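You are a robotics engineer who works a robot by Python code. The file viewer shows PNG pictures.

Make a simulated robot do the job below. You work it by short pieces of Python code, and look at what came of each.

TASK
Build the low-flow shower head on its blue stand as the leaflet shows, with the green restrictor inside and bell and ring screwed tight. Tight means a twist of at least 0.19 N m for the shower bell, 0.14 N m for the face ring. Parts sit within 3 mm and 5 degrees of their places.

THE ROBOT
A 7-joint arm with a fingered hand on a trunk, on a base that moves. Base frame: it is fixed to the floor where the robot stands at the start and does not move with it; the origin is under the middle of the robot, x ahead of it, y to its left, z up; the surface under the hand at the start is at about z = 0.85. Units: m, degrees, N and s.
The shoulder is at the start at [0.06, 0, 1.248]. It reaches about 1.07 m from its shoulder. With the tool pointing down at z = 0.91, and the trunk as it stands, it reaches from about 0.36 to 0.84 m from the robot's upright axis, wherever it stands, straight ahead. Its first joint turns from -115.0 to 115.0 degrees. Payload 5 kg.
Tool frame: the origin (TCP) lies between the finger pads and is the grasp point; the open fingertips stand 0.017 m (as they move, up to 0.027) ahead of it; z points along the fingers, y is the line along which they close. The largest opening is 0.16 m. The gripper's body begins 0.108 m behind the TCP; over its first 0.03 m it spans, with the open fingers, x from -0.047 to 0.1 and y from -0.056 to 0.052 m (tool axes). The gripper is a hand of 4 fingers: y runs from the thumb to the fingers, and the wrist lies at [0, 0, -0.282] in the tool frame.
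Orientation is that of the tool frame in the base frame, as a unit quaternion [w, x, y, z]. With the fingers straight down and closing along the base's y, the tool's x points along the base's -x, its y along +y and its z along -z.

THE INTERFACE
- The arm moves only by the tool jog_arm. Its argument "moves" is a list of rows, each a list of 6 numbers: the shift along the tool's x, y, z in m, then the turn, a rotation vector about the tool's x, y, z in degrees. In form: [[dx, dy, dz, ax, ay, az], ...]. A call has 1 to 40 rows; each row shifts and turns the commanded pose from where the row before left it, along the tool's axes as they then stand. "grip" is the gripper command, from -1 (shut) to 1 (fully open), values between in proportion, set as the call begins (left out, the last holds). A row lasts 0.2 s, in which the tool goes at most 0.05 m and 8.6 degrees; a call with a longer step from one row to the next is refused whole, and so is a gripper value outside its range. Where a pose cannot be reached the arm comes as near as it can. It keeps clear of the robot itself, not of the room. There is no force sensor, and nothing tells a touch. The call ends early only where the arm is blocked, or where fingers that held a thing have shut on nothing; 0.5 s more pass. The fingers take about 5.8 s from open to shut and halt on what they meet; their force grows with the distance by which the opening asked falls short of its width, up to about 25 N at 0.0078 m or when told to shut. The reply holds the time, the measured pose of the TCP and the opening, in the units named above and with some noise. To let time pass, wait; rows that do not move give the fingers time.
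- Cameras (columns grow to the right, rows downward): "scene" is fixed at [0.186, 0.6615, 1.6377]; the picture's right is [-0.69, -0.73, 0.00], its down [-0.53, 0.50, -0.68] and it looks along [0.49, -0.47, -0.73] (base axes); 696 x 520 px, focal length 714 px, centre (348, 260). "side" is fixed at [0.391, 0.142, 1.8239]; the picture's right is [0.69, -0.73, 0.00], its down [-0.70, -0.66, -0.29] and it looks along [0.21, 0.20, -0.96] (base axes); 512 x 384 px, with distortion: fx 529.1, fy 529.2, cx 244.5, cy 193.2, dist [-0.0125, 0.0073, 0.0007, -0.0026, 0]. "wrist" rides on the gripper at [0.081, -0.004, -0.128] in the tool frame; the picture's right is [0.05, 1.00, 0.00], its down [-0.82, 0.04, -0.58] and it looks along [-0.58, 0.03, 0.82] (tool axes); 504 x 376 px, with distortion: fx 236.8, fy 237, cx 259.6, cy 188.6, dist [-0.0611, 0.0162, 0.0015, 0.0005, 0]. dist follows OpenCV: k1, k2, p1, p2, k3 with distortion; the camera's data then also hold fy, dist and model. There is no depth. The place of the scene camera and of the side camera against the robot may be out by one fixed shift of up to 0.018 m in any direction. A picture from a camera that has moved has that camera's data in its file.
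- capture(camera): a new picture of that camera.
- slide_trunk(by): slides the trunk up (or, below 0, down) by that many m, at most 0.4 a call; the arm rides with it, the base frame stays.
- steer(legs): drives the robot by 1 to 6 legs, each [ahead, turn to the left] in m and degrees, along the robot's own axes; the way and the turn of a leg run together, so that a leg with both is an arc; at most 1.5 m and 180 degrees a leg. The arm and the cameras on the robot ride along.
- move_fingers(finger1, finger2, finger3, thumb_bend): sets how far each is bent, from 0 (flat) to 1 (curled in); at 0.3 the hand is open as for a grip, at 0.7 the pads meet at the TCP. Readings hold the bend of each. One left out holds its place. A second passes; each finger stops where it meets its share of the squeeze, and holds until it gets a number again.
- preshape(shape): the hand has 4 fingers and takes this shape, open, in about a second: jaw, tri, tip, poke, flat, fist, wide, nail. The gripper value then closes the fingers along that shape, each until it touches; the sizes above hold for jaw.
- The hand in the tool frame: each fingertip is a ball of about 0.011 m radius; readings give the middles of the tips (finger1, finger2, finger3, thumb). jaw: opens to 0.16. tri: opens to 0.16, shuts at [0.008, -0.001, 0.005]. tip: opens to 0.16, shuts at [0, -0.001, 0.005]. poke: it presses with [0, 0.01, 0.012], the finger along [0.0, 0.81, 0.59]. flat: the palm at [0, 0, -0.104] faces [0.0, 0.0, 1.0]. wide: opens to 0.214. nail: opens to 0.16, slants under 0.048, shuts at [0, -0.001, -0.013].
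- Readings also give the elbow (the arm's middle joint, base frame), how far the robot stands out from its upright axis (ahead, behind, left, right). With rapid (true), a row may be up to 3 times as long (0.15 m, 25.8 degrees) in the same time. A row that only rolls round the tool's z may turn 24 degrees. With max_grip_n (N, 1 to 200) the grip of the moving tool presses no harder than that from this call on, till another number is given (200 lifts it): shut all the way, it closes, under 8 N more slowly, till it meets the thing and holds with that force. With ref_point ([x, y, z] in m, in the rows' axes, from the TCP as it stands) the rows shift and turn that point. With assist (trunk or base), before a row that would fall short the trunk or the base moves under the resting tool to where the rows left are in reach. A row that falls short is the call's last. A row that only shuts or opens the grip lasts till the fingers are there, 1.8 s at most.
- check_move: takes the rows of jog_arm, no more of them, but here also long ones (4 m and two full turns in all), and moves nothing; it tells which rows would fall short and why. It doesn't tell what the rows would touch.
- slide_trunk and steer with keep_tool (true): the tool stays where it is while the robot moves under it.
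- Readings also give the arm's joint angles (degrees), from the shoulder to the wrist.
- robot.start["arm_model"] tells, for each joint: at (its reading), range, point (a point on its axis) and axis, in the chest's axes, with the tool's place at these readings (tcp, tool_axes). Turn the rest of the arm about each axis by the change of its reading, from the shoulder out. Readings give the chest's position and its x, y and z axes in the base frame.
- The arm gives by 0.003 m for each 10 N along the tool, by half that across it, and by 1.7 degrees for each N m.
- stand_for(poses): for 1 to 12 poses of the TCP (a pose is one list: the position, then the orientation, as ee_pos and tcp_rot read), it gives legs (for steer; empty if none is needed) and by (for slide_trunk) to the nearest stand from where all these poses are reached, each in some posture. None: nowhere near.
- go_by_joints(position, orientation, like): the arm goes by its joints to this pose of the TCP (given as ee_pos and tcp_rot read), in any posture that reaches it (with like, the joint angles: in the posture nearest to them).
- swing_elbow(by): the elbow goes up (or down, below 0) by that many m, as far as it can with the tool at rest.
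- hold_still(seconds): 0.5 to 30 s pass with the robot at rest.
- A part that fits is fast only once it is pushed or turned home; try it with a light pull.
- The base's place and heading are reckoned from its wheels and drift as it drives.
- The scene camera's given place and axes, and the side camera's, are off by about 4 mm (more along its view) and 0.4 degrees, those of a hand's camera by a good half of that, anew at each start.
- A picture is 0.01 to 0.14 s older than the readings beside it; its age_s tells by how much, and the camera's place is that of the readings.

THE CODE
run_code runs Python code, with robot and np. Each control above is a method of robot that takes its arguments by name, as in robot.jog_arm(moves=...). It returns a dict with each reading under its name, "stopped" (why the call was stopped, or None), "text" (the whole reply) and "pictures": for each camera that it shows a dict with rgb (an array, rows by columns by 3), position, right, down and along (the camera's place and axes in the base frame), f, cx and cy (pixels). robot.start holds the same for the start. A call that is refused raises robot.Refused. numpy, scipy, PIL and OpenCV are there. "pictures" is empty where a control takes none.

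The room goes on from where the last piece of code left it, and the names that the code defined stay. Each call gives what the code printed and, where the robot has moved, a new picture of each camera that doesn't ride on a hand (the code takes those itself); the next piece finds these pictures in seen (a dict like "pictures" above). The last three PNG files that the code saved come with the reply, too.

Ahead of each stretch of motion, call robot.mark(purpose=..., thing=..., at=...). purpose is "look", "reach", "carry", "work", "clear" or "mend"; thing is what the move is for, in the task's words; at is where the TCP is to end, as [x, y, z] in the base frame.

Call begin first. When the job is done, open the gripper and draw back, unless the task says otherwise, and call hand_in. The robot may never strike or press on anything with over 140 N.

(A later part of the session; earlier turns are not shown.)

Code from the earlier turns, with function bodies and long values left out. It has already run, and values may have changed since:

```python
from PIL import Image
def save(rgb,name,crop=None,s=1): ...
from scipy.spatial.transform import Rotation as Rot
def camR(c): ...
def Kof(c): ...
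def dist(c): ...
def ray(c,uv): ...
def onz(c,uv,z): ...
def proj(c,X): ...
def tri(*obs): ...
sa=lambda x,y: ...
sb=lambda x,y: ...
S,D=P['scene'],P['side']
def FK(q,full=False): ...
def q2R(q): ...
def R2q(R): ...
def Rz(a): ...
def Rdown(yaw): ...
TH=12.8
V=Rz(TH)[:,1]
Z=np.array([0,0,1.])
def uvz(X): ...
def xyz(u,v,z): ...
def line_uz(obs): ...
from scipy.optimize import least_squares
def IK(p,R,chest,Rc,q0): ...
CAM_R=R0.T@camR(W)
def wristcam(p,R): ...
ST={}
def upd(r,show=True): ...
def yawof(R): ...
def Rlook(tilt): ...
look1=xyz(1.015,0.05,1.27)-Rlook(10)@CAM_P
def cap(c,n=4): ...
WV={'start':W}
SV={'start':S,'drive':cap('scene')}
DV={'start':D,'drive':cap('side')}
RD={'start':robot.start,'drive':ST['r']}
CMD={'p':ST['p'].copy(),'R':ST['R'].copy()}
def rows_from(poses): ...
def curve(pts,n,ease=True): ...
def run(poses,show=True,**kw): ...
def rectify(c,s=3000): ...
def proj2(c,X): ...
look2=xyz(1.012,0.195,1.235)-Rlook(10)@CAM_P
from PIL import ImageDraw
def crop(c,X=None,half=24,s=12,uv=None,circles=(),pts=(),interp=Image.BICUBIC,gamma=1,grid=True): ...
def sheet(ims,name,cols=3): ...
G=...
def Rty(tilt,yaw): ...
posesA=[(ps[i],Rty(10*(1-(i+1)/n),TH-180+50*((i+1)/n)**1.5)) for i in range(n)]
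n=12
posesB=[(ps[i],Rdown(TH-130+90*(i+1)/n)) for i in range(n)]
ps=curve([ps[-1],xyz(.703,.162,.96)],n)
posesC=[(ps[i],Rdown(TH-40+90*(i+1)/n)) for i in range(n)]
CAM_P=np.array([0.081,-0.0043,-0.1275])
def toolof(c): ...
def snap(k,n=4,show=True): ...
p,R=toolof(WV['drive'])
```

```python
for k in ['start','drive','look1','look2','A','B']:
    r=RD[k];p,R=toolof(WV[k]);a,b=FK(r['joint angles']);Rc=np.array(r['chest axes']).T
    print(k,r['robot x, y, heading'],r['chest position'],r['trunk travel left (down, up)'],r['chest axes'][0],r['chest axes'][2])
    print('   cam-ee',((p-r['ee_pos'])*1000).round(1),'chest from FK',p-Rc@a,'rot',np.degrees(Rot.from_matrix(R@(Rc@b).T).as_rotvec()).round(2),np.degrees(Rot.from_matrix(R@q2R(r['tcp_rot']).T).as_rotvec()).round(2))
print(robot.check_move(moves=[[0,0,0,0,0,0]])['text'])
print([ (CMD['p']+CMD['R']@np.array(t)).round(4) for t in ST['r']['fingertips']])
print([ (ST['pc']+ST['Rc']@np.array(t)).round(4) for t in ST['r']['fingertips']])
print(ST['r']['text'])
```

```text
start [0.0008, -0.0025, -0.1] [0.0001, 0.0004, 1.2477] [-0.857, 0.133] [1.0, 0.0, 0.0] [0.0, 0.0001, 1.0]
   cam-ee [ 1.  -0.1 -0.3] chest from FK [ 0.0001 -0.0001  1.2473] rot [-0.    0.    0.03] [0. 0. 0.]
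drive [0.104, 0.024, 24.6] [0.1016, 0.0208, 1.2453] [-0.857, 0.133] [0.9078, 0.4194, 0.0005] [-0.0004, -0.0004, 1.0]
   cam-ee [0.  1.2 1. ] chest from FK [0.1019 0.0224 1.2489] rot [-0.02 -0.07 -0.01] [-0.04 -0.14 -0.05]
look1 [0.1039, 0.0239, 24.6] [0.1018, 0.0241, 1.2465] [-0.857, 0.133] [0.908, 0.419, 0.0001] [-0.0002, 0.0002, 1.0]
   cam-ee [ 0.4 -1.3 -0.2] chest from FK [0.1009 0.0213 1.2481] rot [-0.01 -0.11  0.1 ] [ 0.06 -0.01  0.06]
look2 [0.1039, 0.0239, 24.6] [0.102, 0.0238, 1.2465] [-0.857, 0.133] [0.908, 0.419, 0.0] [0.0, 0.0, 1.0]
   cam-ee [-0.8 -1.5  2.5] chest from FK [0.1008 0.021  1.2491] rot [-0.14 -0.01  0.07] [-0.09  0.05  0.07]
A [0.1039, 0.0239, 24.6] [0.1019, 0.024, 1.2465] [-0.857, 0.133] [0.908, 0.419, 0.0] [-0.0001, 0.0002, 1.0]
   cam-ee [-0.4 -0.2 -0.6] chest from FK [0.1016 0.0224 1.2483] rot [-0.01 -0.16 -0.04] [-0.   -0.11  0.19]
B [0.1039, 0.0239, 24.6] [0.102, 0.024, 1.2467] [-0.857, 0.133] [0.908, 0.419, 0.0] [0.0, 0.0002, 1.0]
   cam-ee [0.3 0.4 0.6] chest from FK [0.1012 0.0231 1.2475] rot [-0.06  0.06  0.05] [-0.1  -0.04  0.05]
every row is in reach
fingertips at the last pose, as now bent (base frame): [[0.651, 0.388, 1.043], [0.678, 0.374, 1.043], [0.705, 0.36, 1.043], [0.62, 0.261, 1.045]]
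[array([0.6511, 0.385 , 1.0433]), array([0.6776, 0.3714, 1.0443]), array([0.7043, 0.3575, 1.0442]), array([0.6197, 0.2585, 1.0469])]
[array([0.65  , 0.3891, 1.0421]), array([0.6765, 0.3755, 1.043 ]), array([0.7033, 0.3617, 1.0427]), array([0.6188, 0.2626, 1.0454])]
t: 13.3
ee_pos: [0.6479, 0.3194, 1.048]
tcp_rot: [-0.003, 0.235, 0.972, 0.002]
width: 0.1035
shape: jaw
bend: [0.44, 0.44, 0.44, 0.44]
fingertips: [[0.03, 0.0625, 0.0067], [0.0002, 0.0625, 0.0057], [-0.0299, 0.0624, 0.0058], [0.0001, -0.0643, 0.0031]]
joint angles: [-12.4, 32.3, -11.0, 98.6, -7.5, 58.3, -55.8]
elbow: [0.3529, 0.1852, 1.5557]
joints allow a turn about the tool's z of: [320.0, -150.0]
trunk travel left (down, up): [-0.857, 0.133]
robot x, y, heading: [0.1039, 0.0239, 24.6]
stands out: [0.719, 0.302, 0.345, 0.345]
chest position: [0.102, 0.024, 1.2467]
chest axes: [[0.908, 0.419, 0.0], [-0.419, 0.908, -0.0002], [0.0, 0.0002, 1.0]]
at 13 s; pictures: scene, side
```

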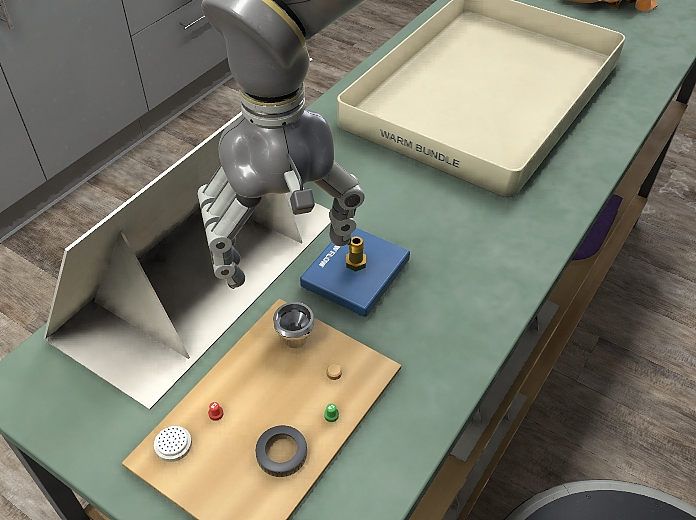

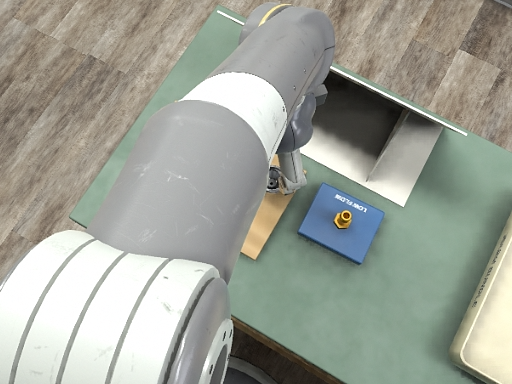

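```python
import time
KEY='fingertips at the last pose, as now bent (base frame)'
def aim(n=14):
    rs=np.random.RandomState(1);A=[];B=[];tips=np.array(ST['r']['fingertips'])
    for i in range(n):
        d=rs.uniform(-1,1,3);d*=0.6/np.linalg.norm(d)
        if i%2: d=-dl+rs.uniform(-.01,.01,3)
        dl=d
        c=robot.check_move(moves=[list(d)+[0,0,0]])
        if KEY not in c: print(c['text']);continue
        A+=list(tips+d);B+=c[KEY]
    A=np.array(A);B=np.array(B)
    R=Rot.align_vectors(B-B.mean(0),A-A.mean(0))[0].as_matrix();p=B.mean(0)-R@A.mean(0)
    return p,R,np.std(B-A@R.T-p)
t0=time.time(); p,R,s=aim(); print(time.time()-t0, s)
print(p,(p-CMD['p'])*1000,np.degrees(Rot.from_matrix(R@CMD['R'].T).as_rotvec()))
print((ST['pc']-p)*1000,np.degrees(Rot.from_matrix(ST['Rc']@R.T).as_rotvec()))
print((ST['p']-p)*1000,np.degrees(Rot.from_matrix(ST['R']@R.T).as_rotvec()))
```

```text
3.436333179473877 0.00044075075311049823
[0.6495 0.3185 1.049 ] [ 0.346   2.8264 -1.033 ] [ 0.2719 -0.088  -0.0604]
[-1.3305  1.2543 -0.3967] [-0.0635  0.3286  0.131 ]
[-1.6421  0.9005 -0.967 ] [0.0318 0.3681 0.0782]
at 13 s; pictures: scene, side
```

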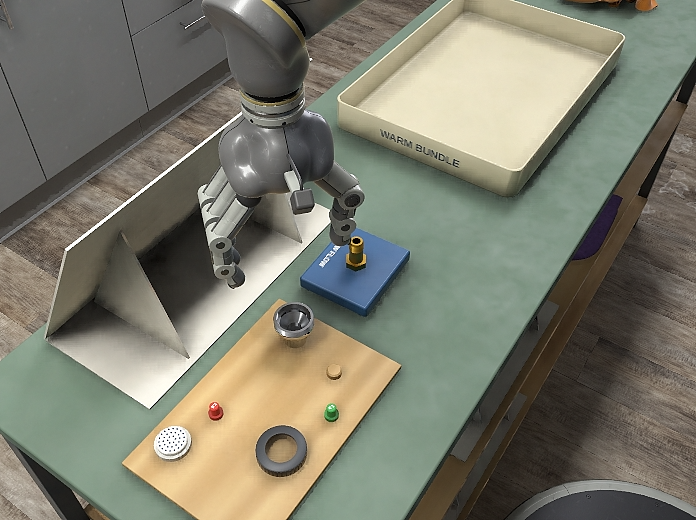

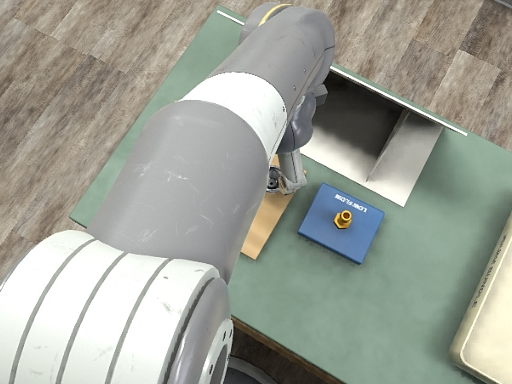

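```python
CMD['p'],CMD['R']=p,R
F={'nip':[0.6852,0.1745,0.9238],'bell':[0.651,0.3187,0.9067],'peg':[0.5768,0.3172,0.8655],'green':[0.532,0.361,0.88],'red':[0.6298,0.4635,0.8818],'plate':[0.6317,0.5257,0.8712],'ring':[0.536,0.4379,0.8703],
'b1':[0.5272,0.2445,0.8574],'b2':[0.7203,0.2889,0.86],'b3':[0.6548,0.5821,0.8588],'l1':[0.6979,0.5181,0.8549],'l2':[0.7947,0.108,0.8579]}
F={k:np.array(v) for k,v in F.items()}
VIEW={'S':SV['look2'],'D':D,'drive':WV['drive'],'A':WV['A'],'B':WV['B']}
ORG={}
def fsheet(v,name,half=16,s=12,keys=None):
    ims=[]
    for i,k in enumerate(keys or F):
        uv=proj2(VIEW[v],F[k])[0];h=half
        if k in('bell','ring','plate'): h=half*2 if v not in ('D','drive') else half*3//2
        sc=s*half/h
        ORG[v,k]=(int(round(uv[0]))-h,int(round(uv[1]))-h,sc,(i%4)*2*half*s,(i//4)*2*half*s)
        ims.append(crop(VIEW[v],uv=uv,half=h,s=sc,grid=False))
    sheet(ims,name,4)
fsheet('S','a.png');fsheet('D','b.png');fsheet('drive','c.png')
```

```text
at 13 s; pictures: a.png, b.png, c.png
```

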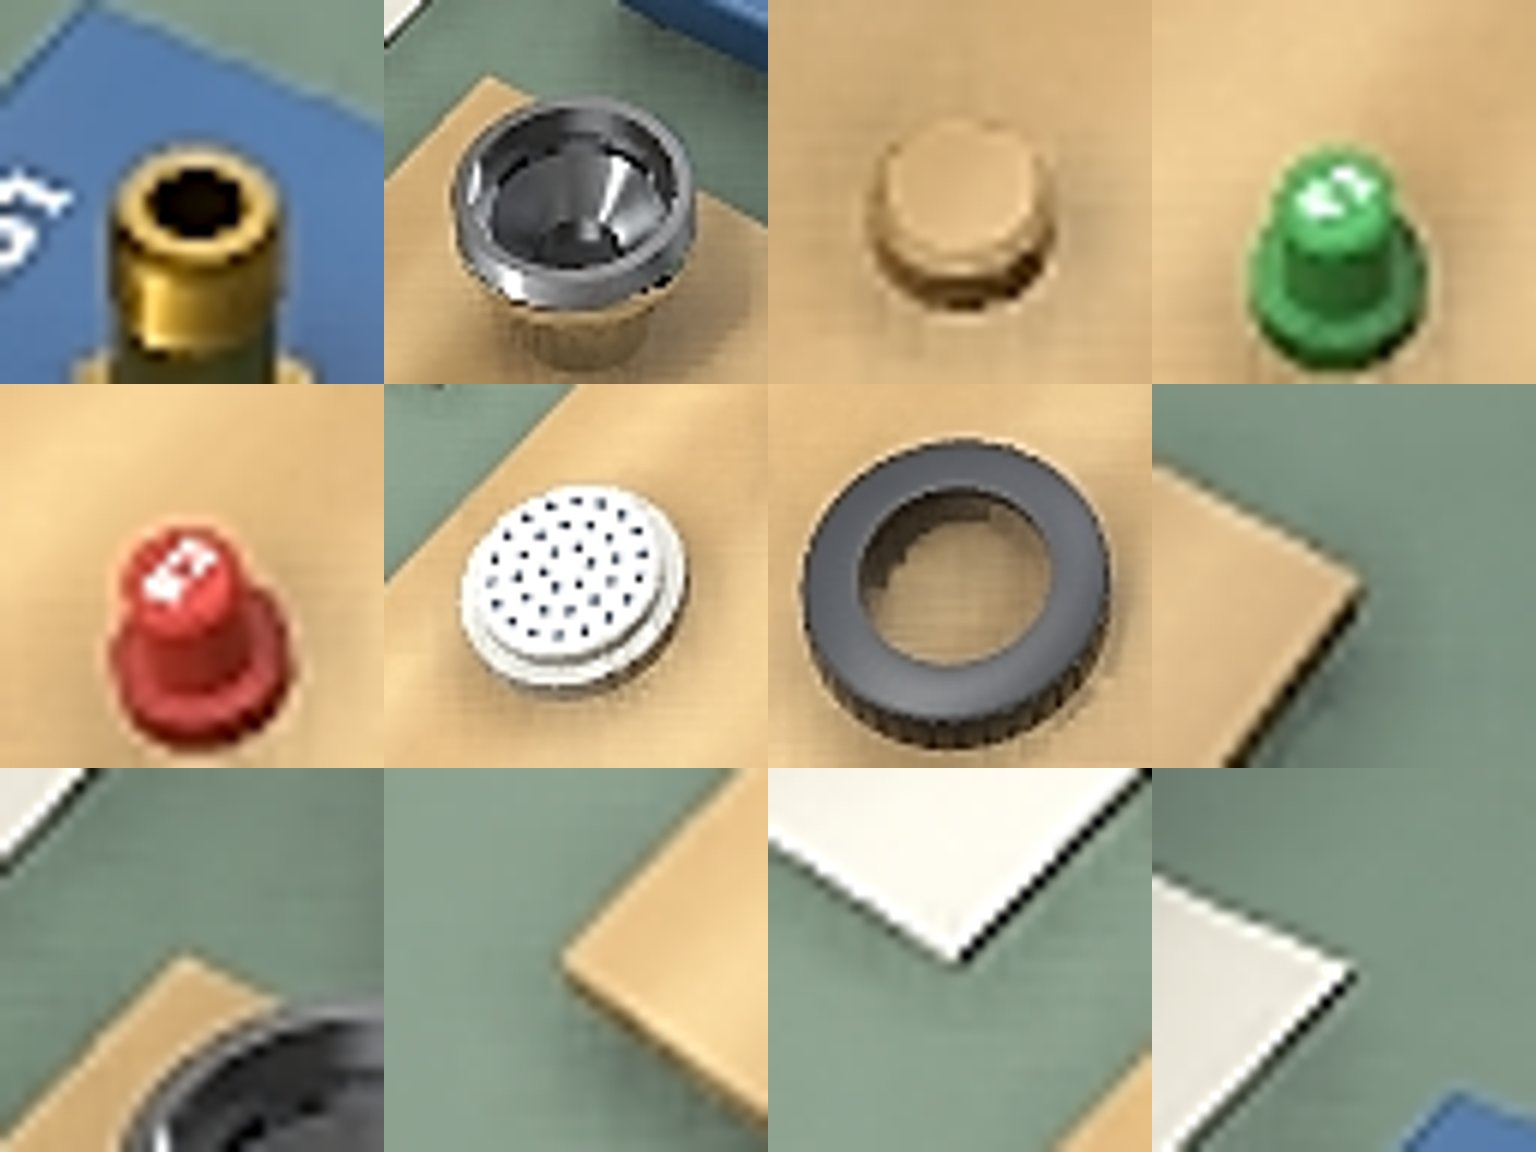

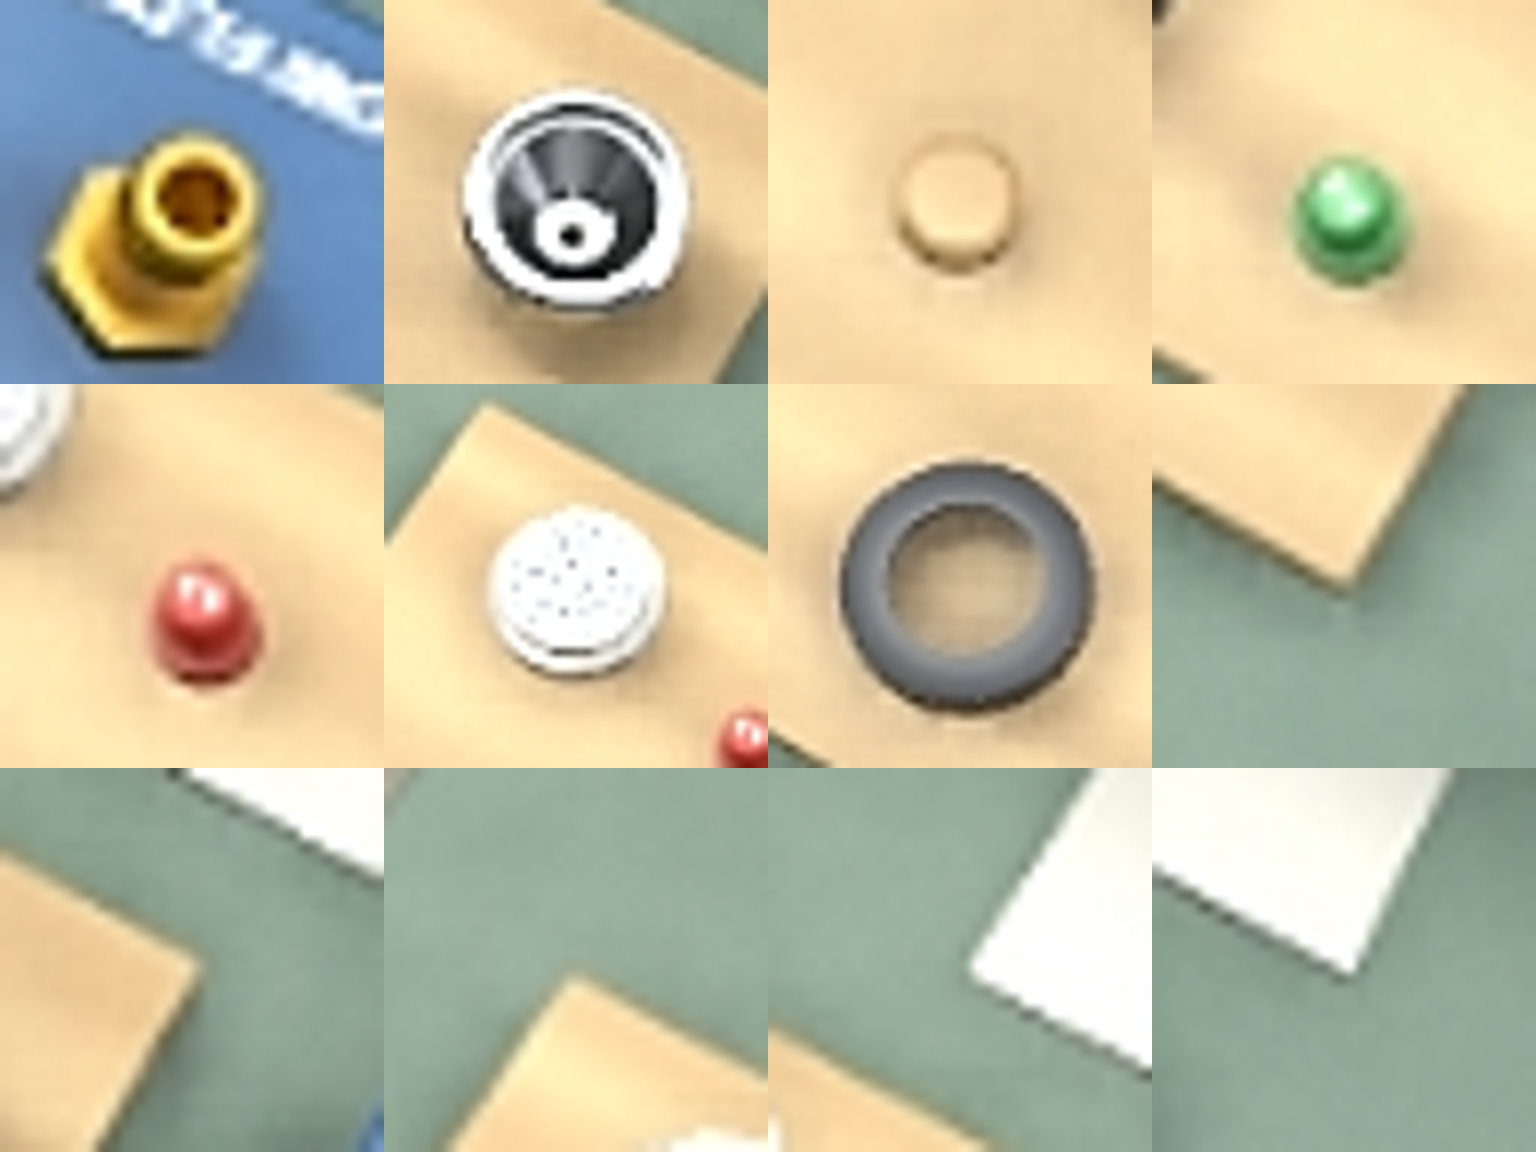

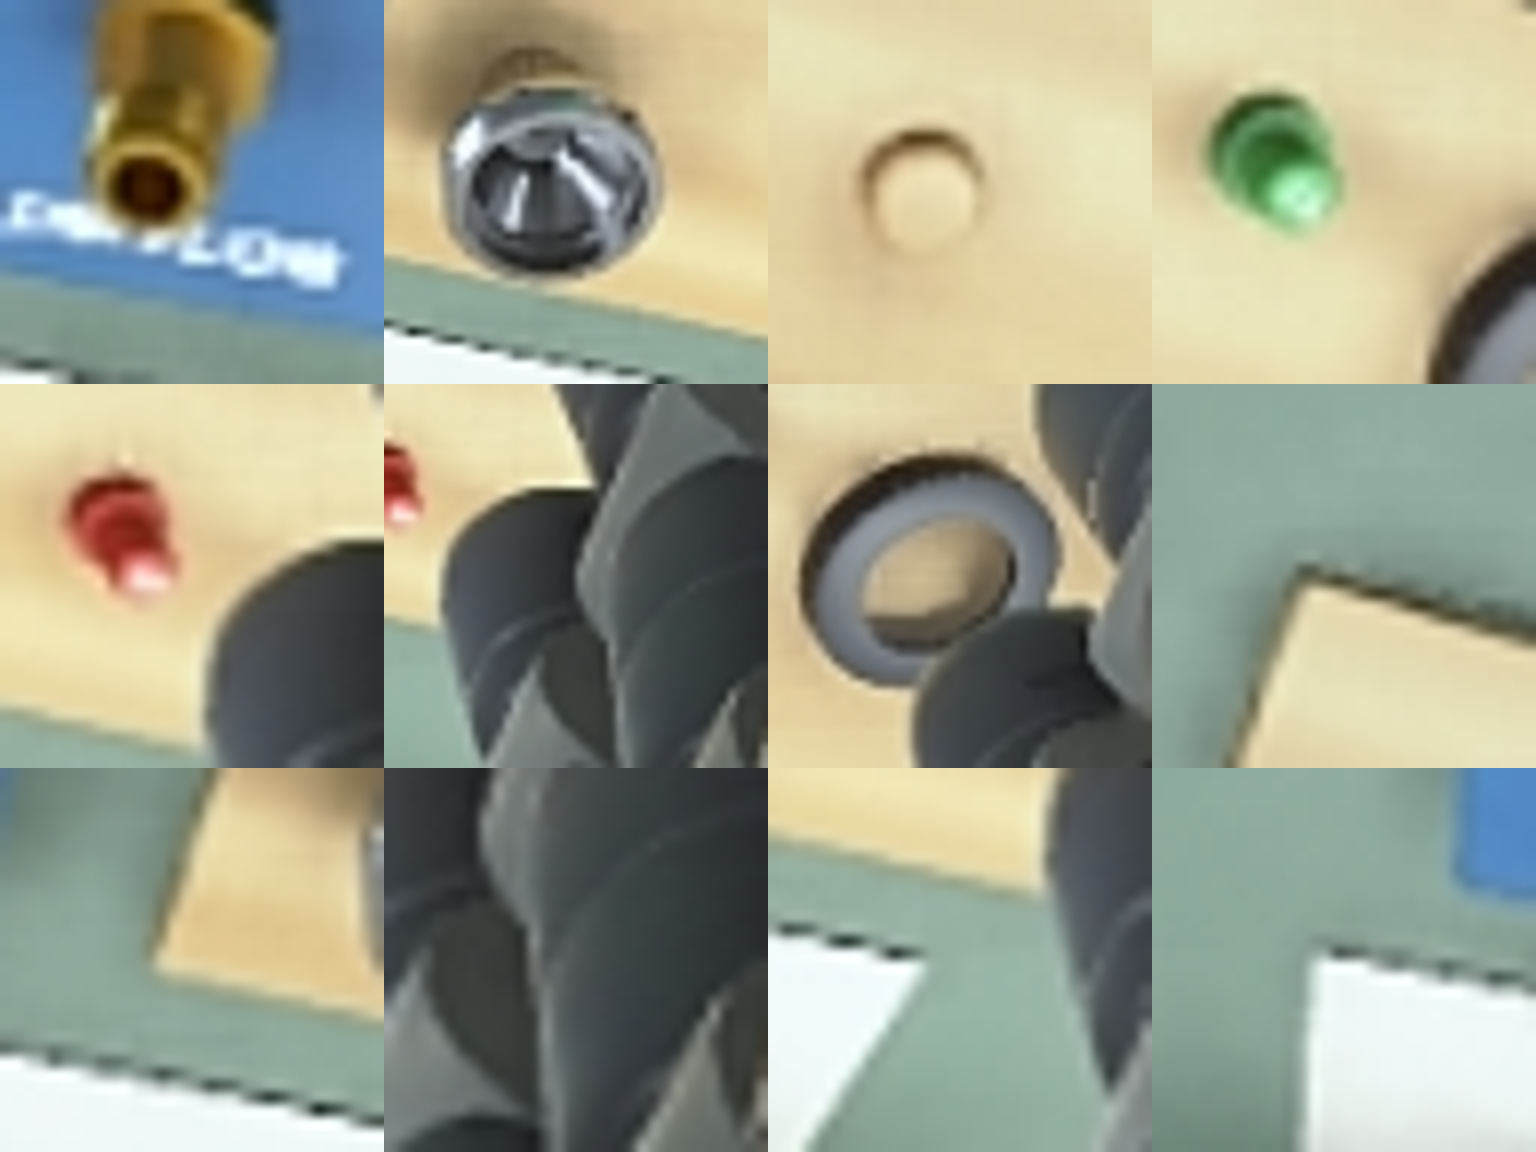

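```python
fsheet('A','a.png');fsheet('B','b.png')
```

```text
at 13 s; pictures: a.png, b.png
```

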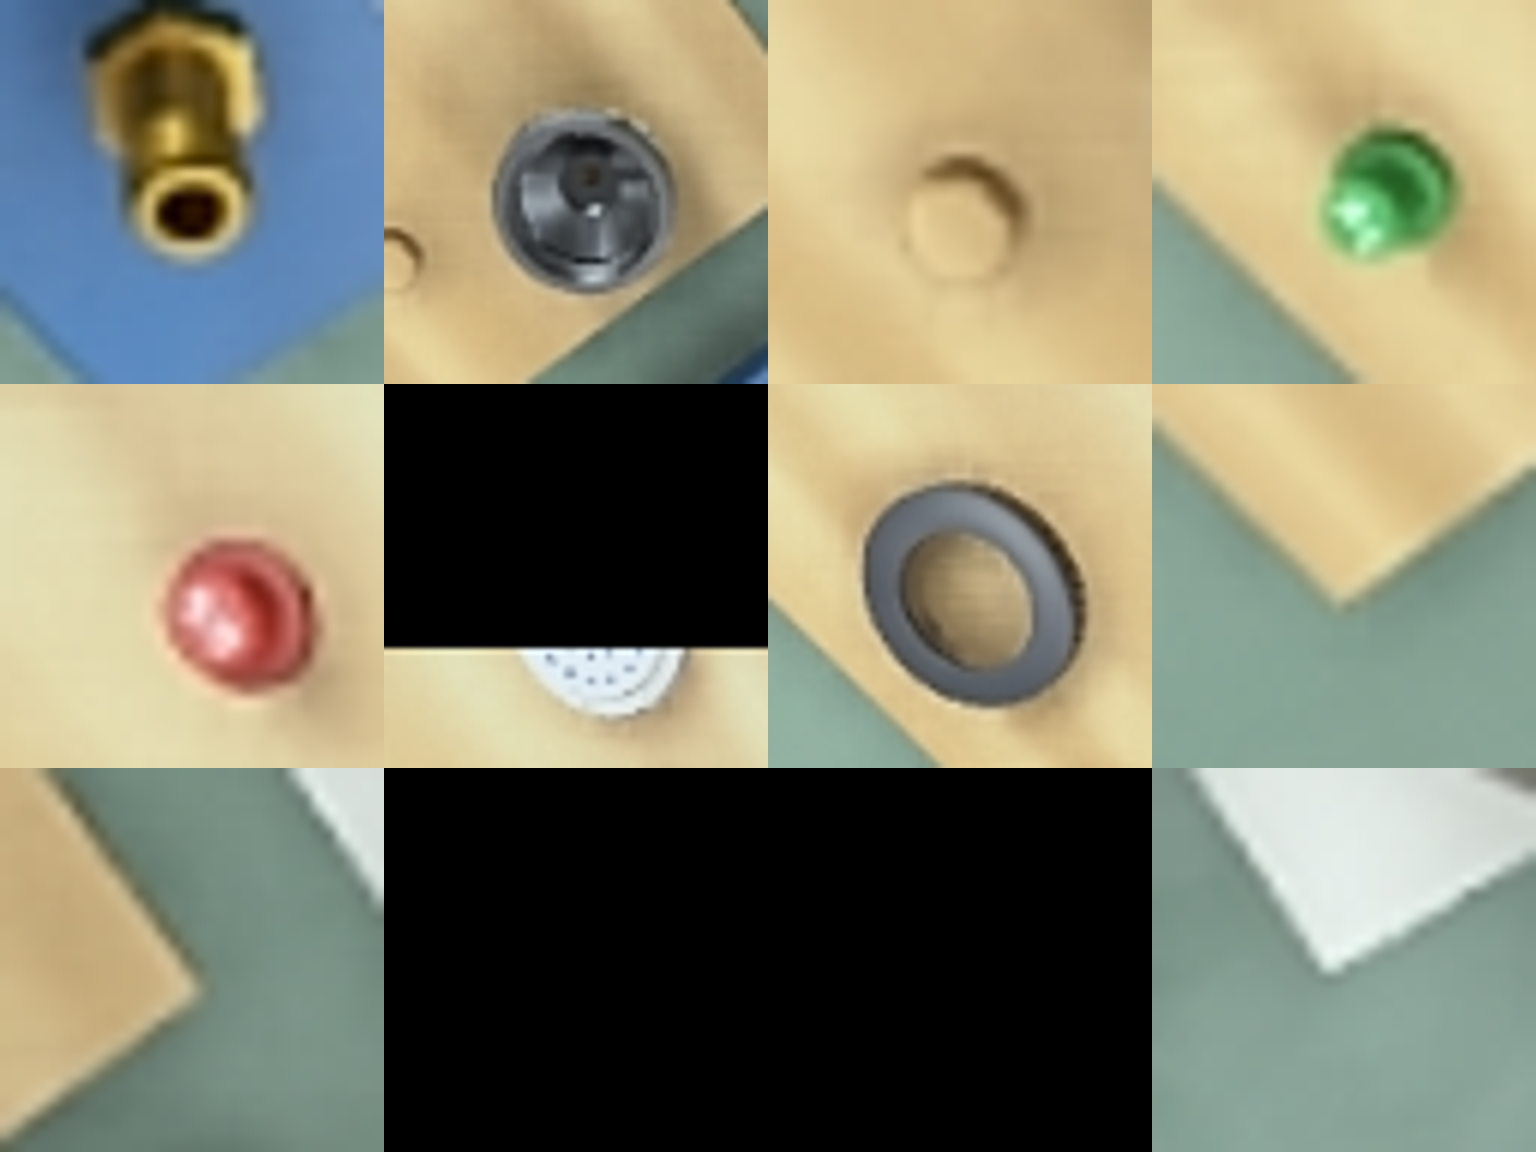

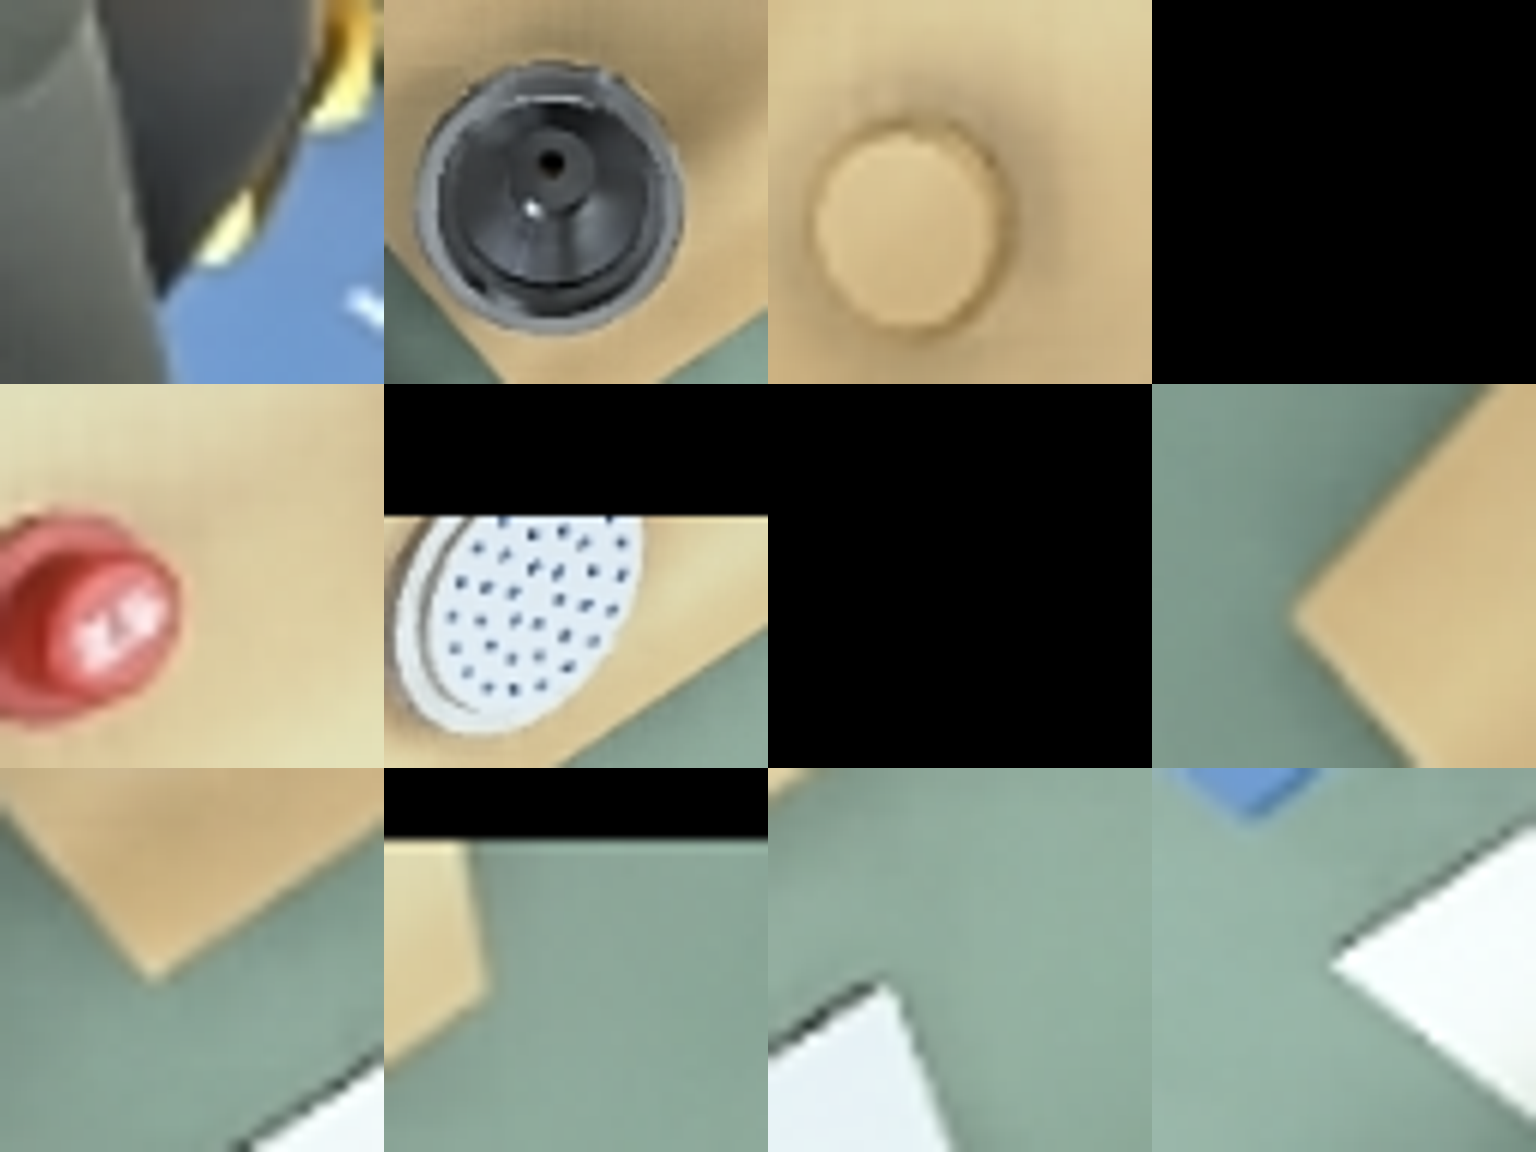

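```python
OBS={}
def addobs(v,d):
    for k,(x,y) in d.items():
        x0,y0,sc,ox,oy=ORG[v,k];OBS[v,k]=np.array([x0+(x-ox)/sc-.5,y0+(y-oy)/sc-.5])
addobs('S',dict(nip=(197,202),bell=(576,189),peg=(960,185),green=(1336,194),red=(181,574),plate=(567,568),ring=(954,577),b1=(1364,579),b2=(186,952),b3=(560,961),l1=(955,966),l2=(1353,966)))
addobs('D',dict(nip=(195,198),bell=(577,194),peg=(958,192),green=(1346,198),red=(199,596),plate=(577,580),ring=(967,579),b1=(1348,590),b2=(205,963),b3=(572,972),l1=(967,972),l2=(1353,977)))
addobs('drive',dict(nip=(149,188),bell=(552,192),peg=(923,203),green=(1300,197),red=(145,574),ring=(938,586),b1=(1305,579),b2=(152,969),l1=(932,963),l2=(1312,954)))
addobs('A',dict(nip=(189,212),bell=(584,205),peg=(958,230),green=(1360,222),red=(212,617),ring=(966,600),b1=(1340,612),b2=(205,993),l2=(1328,978)))
addobs('B',dict(bell=(550,203),peg=(908,229),red=(119,630),plate=(536,595),b1=(1288,617),b2=(154,987),b3=(490,998),l1=(890,982),l2=(1327,966)))
RAD={'bell':0.023,'ring':0.019,'peg':0.008,'nip':0.0055}
aa=np.linspace(0,2*np.pi,72,endpoint=False);CIRC=np.c_[np.cos(aa),np.sin(aa),0*aa]
def adj(c,x):
    R=camR(c);o=dict(c);o['position']=c['position']+R@x[:3]*1e-3
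    o['right'],o['down'],o['along']=(R@Rot.from_rotvec(np.radians(x[3:6])).as_matrix()).T;return o
CAL={}
def BA(sp=0.5,sr=0.06,show=True):
    ks=list(F);ws=[v for v in VIEW if v not in('S','D') and any(o[0]==v for o in OBS)]
    def cams(x):
        C={'S':adj(VIEW['S'],x[:6]),'D':adj(VIEW['D'],x[6:12])}
        for i,v in enumerate(ws): C[v]=adj(adj(VIEW[v],x[18+6*i:24+6*i]),x[12:18])
        return C
    n0=18+6*len(ws)
    def f(x):
        C=cams(x);X=dict(zip(ks,x[n0:].reshape(-1,3)*1e-3));r=[]
        for (v,k),uv in OBS.items():
            if k in RAD: q=proj2(C[v],X[k]+RAD[k]*CIRC);q=(q.min(0)+q.max(0))/2
            else: q=proj2(C[v],X[k])[0]
            r+=list((q-uv)/0.25)
        r+=list(x[:12]/np.tile([12,12,12,.6,.6,.6],2))+list(x[12:18]/[2,2,3,.3,.3,.3])+list(x[18:n0]/np.tile([sp]*3+[sr]*3,len(ws)))
        r+=[(X['b1'][2]-X['b2'][2])/2e-4,(X['b3'][2]-X['b2'][2])/2e-4,(X['l1'][2]-X['l2'][2])/2e-4,(X['red'][2]-X['green'][2])/2e-4]
        return np.array(r)
    s=least_squares(f,np.r_[np.zeros(n0),np.ravel([F[k] for k in ks])*1e3],loss='soft_l1',f_scale=2)
    sd=np.sqrt(np.diag(np.linalg.inv(s.jac.T@s.jac)));x=s.x
    CAL.update(S=x[:6],D=x[6:12],W=x[12:18],C=cams(x),X=dict(zip(ks,x[n0:].reshape(-1,3)*1e-3)))
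    if show:
        print('rms px',np.std(s.fun[:2*len(OBS)])*.25,'cost',s.cost)
        print('S',x[:6].round(2),'\nD',x[6:12].round(2),'\nW',x[12:18].round(2),sd[12:18].round(2))
        for i,v in enumerate(ws): print(v,x[18+6*i:24+6*i].round(2))
        for i,k in enumerate(ks): print(k,CAL['X'][k],sd[n0+3*i:n0+3*i+3].round(2))
BA()
```

```text
rms px 0.15891197109308614 cost 22.58743327270681
S [ 1.59 -1.61 10.17 -0.12  0.06 -0.31] 
D [ 6.86  0.26  0.74 -0.14 -0.2   0.09] 
W [ 0.89  0.43  0.16  0.27  0.22 -0.  ] [0.95 1.58 2.22 0.11 0.13 0.18]
drive [ 0.15 -0.1   0.13  0.01  0.02 -0.  ]
A [ 0.02  0.14 -0.28  0.    0.03 -0.04]
B [-0.11 -0.01  0.14 -0.01 -0.04  0.04]
nip [0.6862 0.1702 0.9191] [0.63 0.62 2.87]
bell [0.6517 0.3143 0.9045] [0.6  0.62 2.9 ]
peg [0.5768 0.313  0.8657] [0.73 0.7  2.98]
green [0.5329 0.3574 0.8781] [0.92 0.89 2.93]
red [0.6308 0.4594 0.878 ] [0.96 1.13 2.93]
plate [0.6314 0.521  0.8715] [1.18 1.41 2.96]
ring [0.5362 0.4337 0.871 ] [1.07 1.12 2.98]
b1 [0.5267 0.2398 0.8568] [0.84 0.75 2.96]
b2 [0.7219 0.2847 0.8568] [0.61 0.61 2.96]
b3 [0.6545 0.578  0.8569] [1.36 1.66 2.96]
l1 [0.6972 0.5141 0.8513] [1.17 1.39 3.05]
l2 [0.7958 0.1029 0.8514] [0.97 0.93 3.05]
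at 13 s; pictures: none, as the robot has not moved
```

```python
def cw(k): return CAL['C'][k] if k in CAL['C'] else adj(WV[k],CAL['W'])
def cs(k): return adj(SV[k],CAL['S'])
def cd(k): return adj(DV[k],CAL['D'])
def tipsw(k):
    p,R=toolof(WV[k]);return np.array(RD[k]['fingertips'])@R.T+p
def sphere_pts(c,X,r=0.011,n=24):
    d=X-c['position'];d/=np.linalg.norm(d);a=np.cross(d,[0.3,.2,.9]);a/=np.linalg.norm(a);b=np.cross(d,a)
    t=np.linspace(0,2*np.pi,n,endpoint=False);return X+r*(np.outer(np.cos(t),a)+np.outer(np.sin(t),b))
ims=[]
for X in tipsw('B'): ims.append(crop(cw('B'),X,half=32,s=6,pts=sphere_pts(cw('B'),X)))
for X in tipsw('B')[[0,3]]: ims.append(crop(cs('B'),X,half=24,s=8,pts=sphere_pts(cs('B'),X)))
for X in tipsw('drive')[[1]]: ims.append(crop(cs('drive'),X,half=24,s=8,pts=sphere_pts(cs('drive'),X)))
for X in tipsw('look2')[[3]]: ims.append(crop(cs('look2'),X,half=24,s=8,pts=sphere_pts(cs('look2'),X)))
for X in tipsw('A'): ims.append(crop(cs('A'),X,half=24,s=8,pts=sphere_pts(cs('A'),X)))
sheet(ims,'a.png',4)
X=CAL['X']
def prof(C,pr): return [(np.array(C)+Z*dz*1e-3,r*1e-3,col) for (dz,r),col in zip(pr,['magenta','cyan','yellow','lime','red','orange','blue','white']*3)]
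PB=[(0,22),(0,25),(-2,26.3),(-11,26.3),(-47.5,13.5),(-8,19.5),(-22,10),(-30,2.5)]
sheet([crop(cs('look2'),X['bell']-Z*.012,half=28,s=12,circles=prof(X['bell'],PB)),crop(cd('start'),X['bell'],half=21,s=16,circles=prof(X['bell'],PB)),crop(cw('B'),X['bell'],half=28,s=12,circles=prof(X['bell'],PB)),crop(cw('drive'),X['bell'],half=21,s=16,circles=prof(X['bell'],PB))],'b.png',2)
```

```text
at 13 s; pictures: a.png, b.png
```

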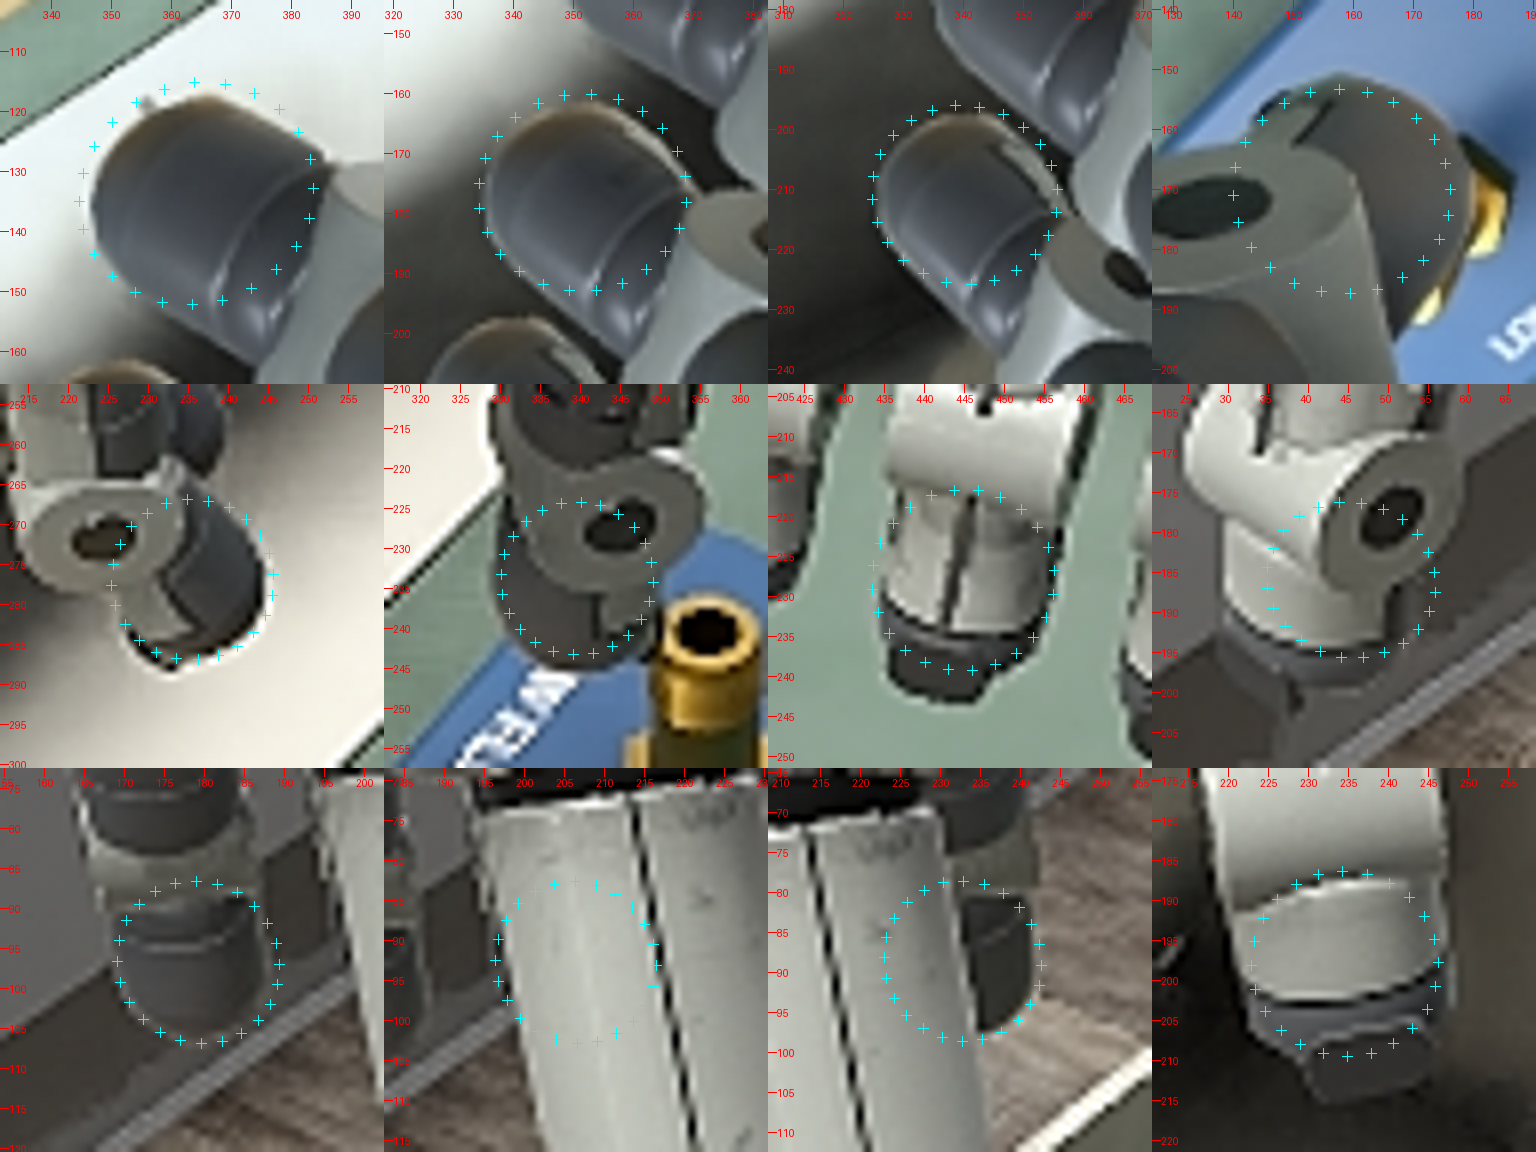

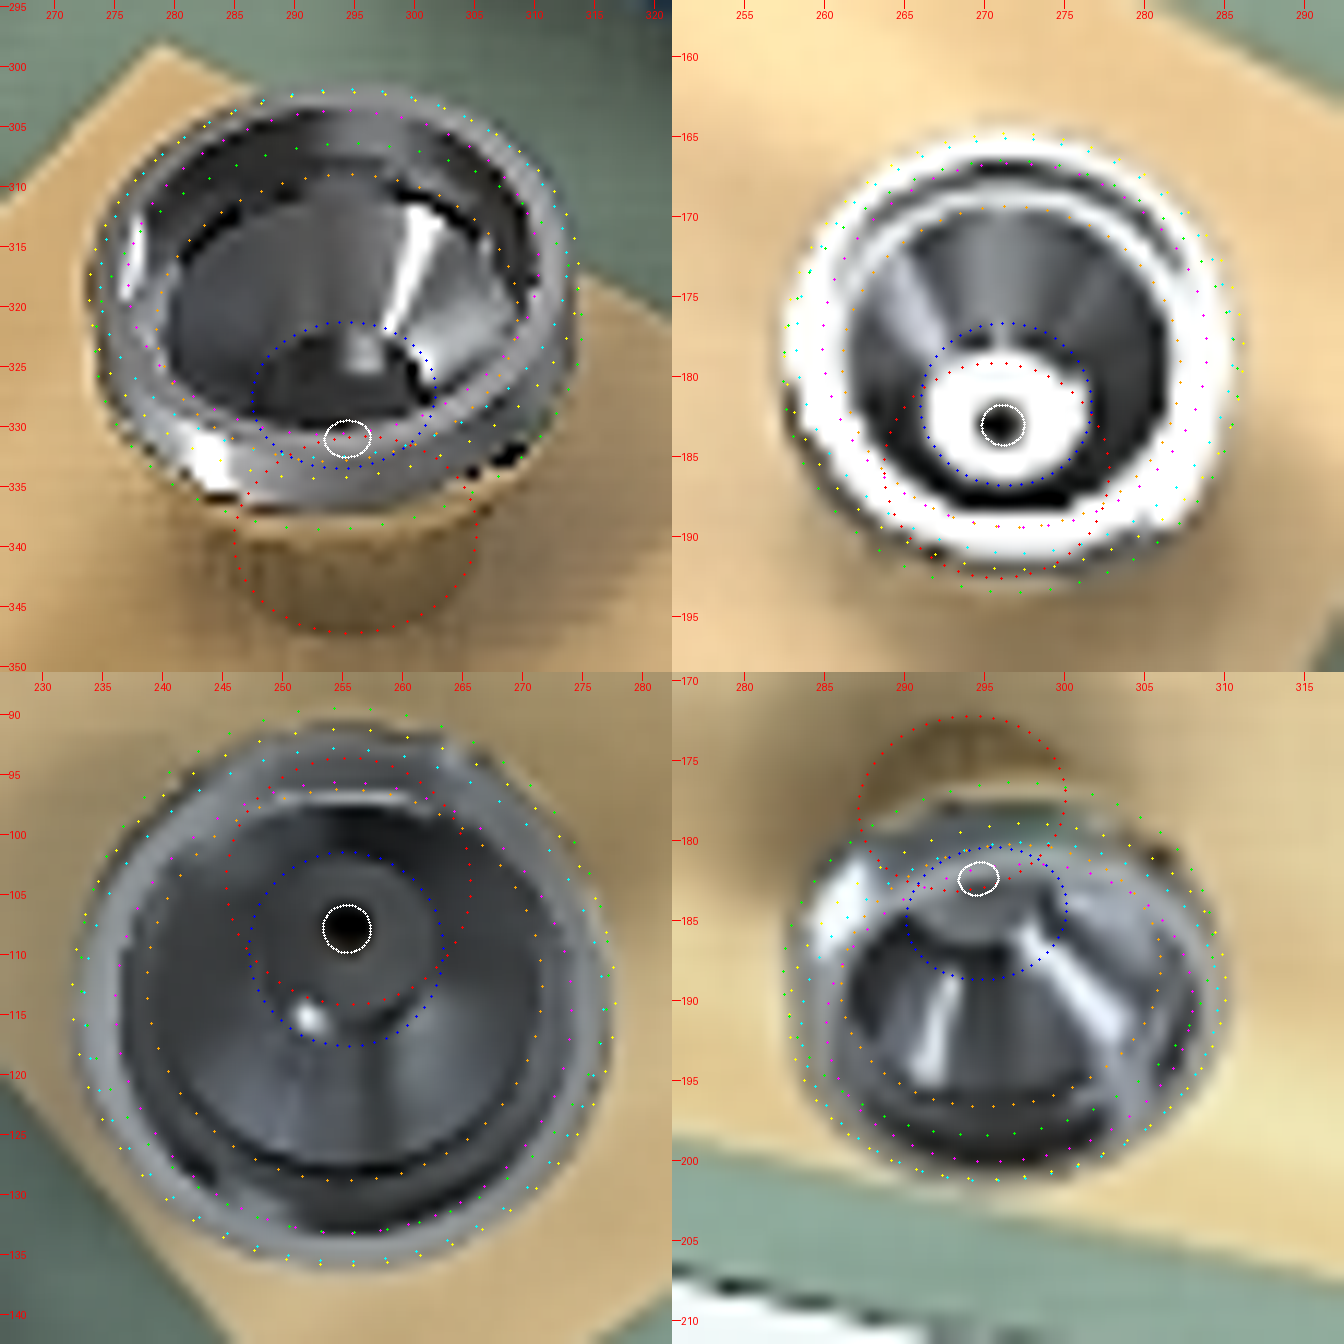

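```python
def goto(pts,yaw=None,n=None,step=0.03,R1=None,**kw):
    pts=[CMD['p']]+[np.array(p,float) for p in np.atleast_2d(pts)]
    L=np.linalg.norm(np.diff(pts,axis=0),axis=1).sum()
    y0=yawof(CMD['R']);y0+=360*round((CMD.get('yaw',y0)-y0)/360)
    if yaw is None: yaw=CMD.get('yaw',y0)
    if n is None: n=int(max(1,np.ceil(L*1.3/step),np.ceil(abs(yaw-y0)/8.2)))
    ps=curve(pts,n)
    t0=Rot.from_matrix(CMD['R']@Rdown(y0).T).as_rotvec();t1=np.zeros(3) if R1 is None else np.radians(R1)
    poses=[(ps[i],Rot.from_rotvec(t0+(t1-t0)*(i+1)/n).as_matrix()@Rdown(y0+(yaw-y0)*(i+1)/n)) for i in range(n)]
    r=run(poses,**kw);CMD['yaw']=yaw;return r
def sync():
    p,R,s=aim(10);print('aim diff',((p-CMD['p'])*1000).round(2),np.degrees(Rot.from_matrix(R@CMD['R'].T).as_rotvec()).round(2));CMD['p'],CMD['R']=p,R
B0=CAL['X']['bell'].copy()
robot.mark(purpose='reach',thing='shower bell',at=[B0[0],B0[1],0.904])
goto([B0[0],B0[1],0.945],yaw=66,grip=0.0);snap('C')
print(ST['r']['text'])
VIEW['C']=WV['C'];F.update({k:v.copy() for k,v in CAL['X'].items()})
save(WV['C']['rgb'],'a.png',None,2.5)
sheet([crop(cw('C'),B0,half=44,s=10,circles=prof(B0,PB))],'b.png')
fsheet('C','c.png',half=20,s=9.6)
```

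```text
t 16.1 stop None p [0.6517 0.3145 0.9433] uvz [0.7052 0.1623 0.9433] yaw 66.08 zax [ 0.0011 -0.0017 -1.    ] w 0.0791
   q [5.4, 42.5, 11.8, 99.7, -24.5, 45.4, -130.0] bend [0.5, 0.5, 0.5, 0.5] tips [[0.0302, 0.0498, 0.0062], [-0.0004, 0.0497, 0.0056], [-0.0299, 0.0501, 0.0061], [0.0002, -0.0524, 0.0044]]
   err mm [-0.   0.2 -1.7] deg [-0.1  -0.06  0.08]
C tool [0.652  0.3153 0.9449] yaw 66.21 err mm [ 0.34  1.01 -0.14] deg [-0.11 -0.01  0.21]
t: 16.1
ee_pos: [0.6517, 0.3145, 0.9433]
tcp_rot: [0.0, -0.545, 0.838, -0.001]
width: 0.0791
shape: jaw
bend: [0.5, 0.5, 0.5, 0.5]
fingertips: [[0.0302, 0.0498, 0.0062], [-0.0004, 0.0497, 0.0056], [-0.0299, 0.0501, 0.0061], [0.0002, -0.0524, 0.0044]]
joint angles: [5.4, 42.5, 11.8, 99.7, -24.5, 45.4, -130.0]
elbow: [0.4242, 0.1478, 1.5055]
joints allow a turn about the tool's z of: [360.0, -60.0]
trunk travel left (down, up): [-0.857, 0.133]
robot x, y, heading: [0.1039, 0.0239, 24.6]
stands out: [0.695, 0.302, 0.345, 0.345]
chest position: [0.1022, 0.024, 1.2467]
chest axes: [[0.908, 0.419, -0.0002], [-0.419, 0.908, -0.0001], [0.0002, 0.0002, 1.0]]
at 16 s; pictures: scene, side, a.png, b.png, c.png
```

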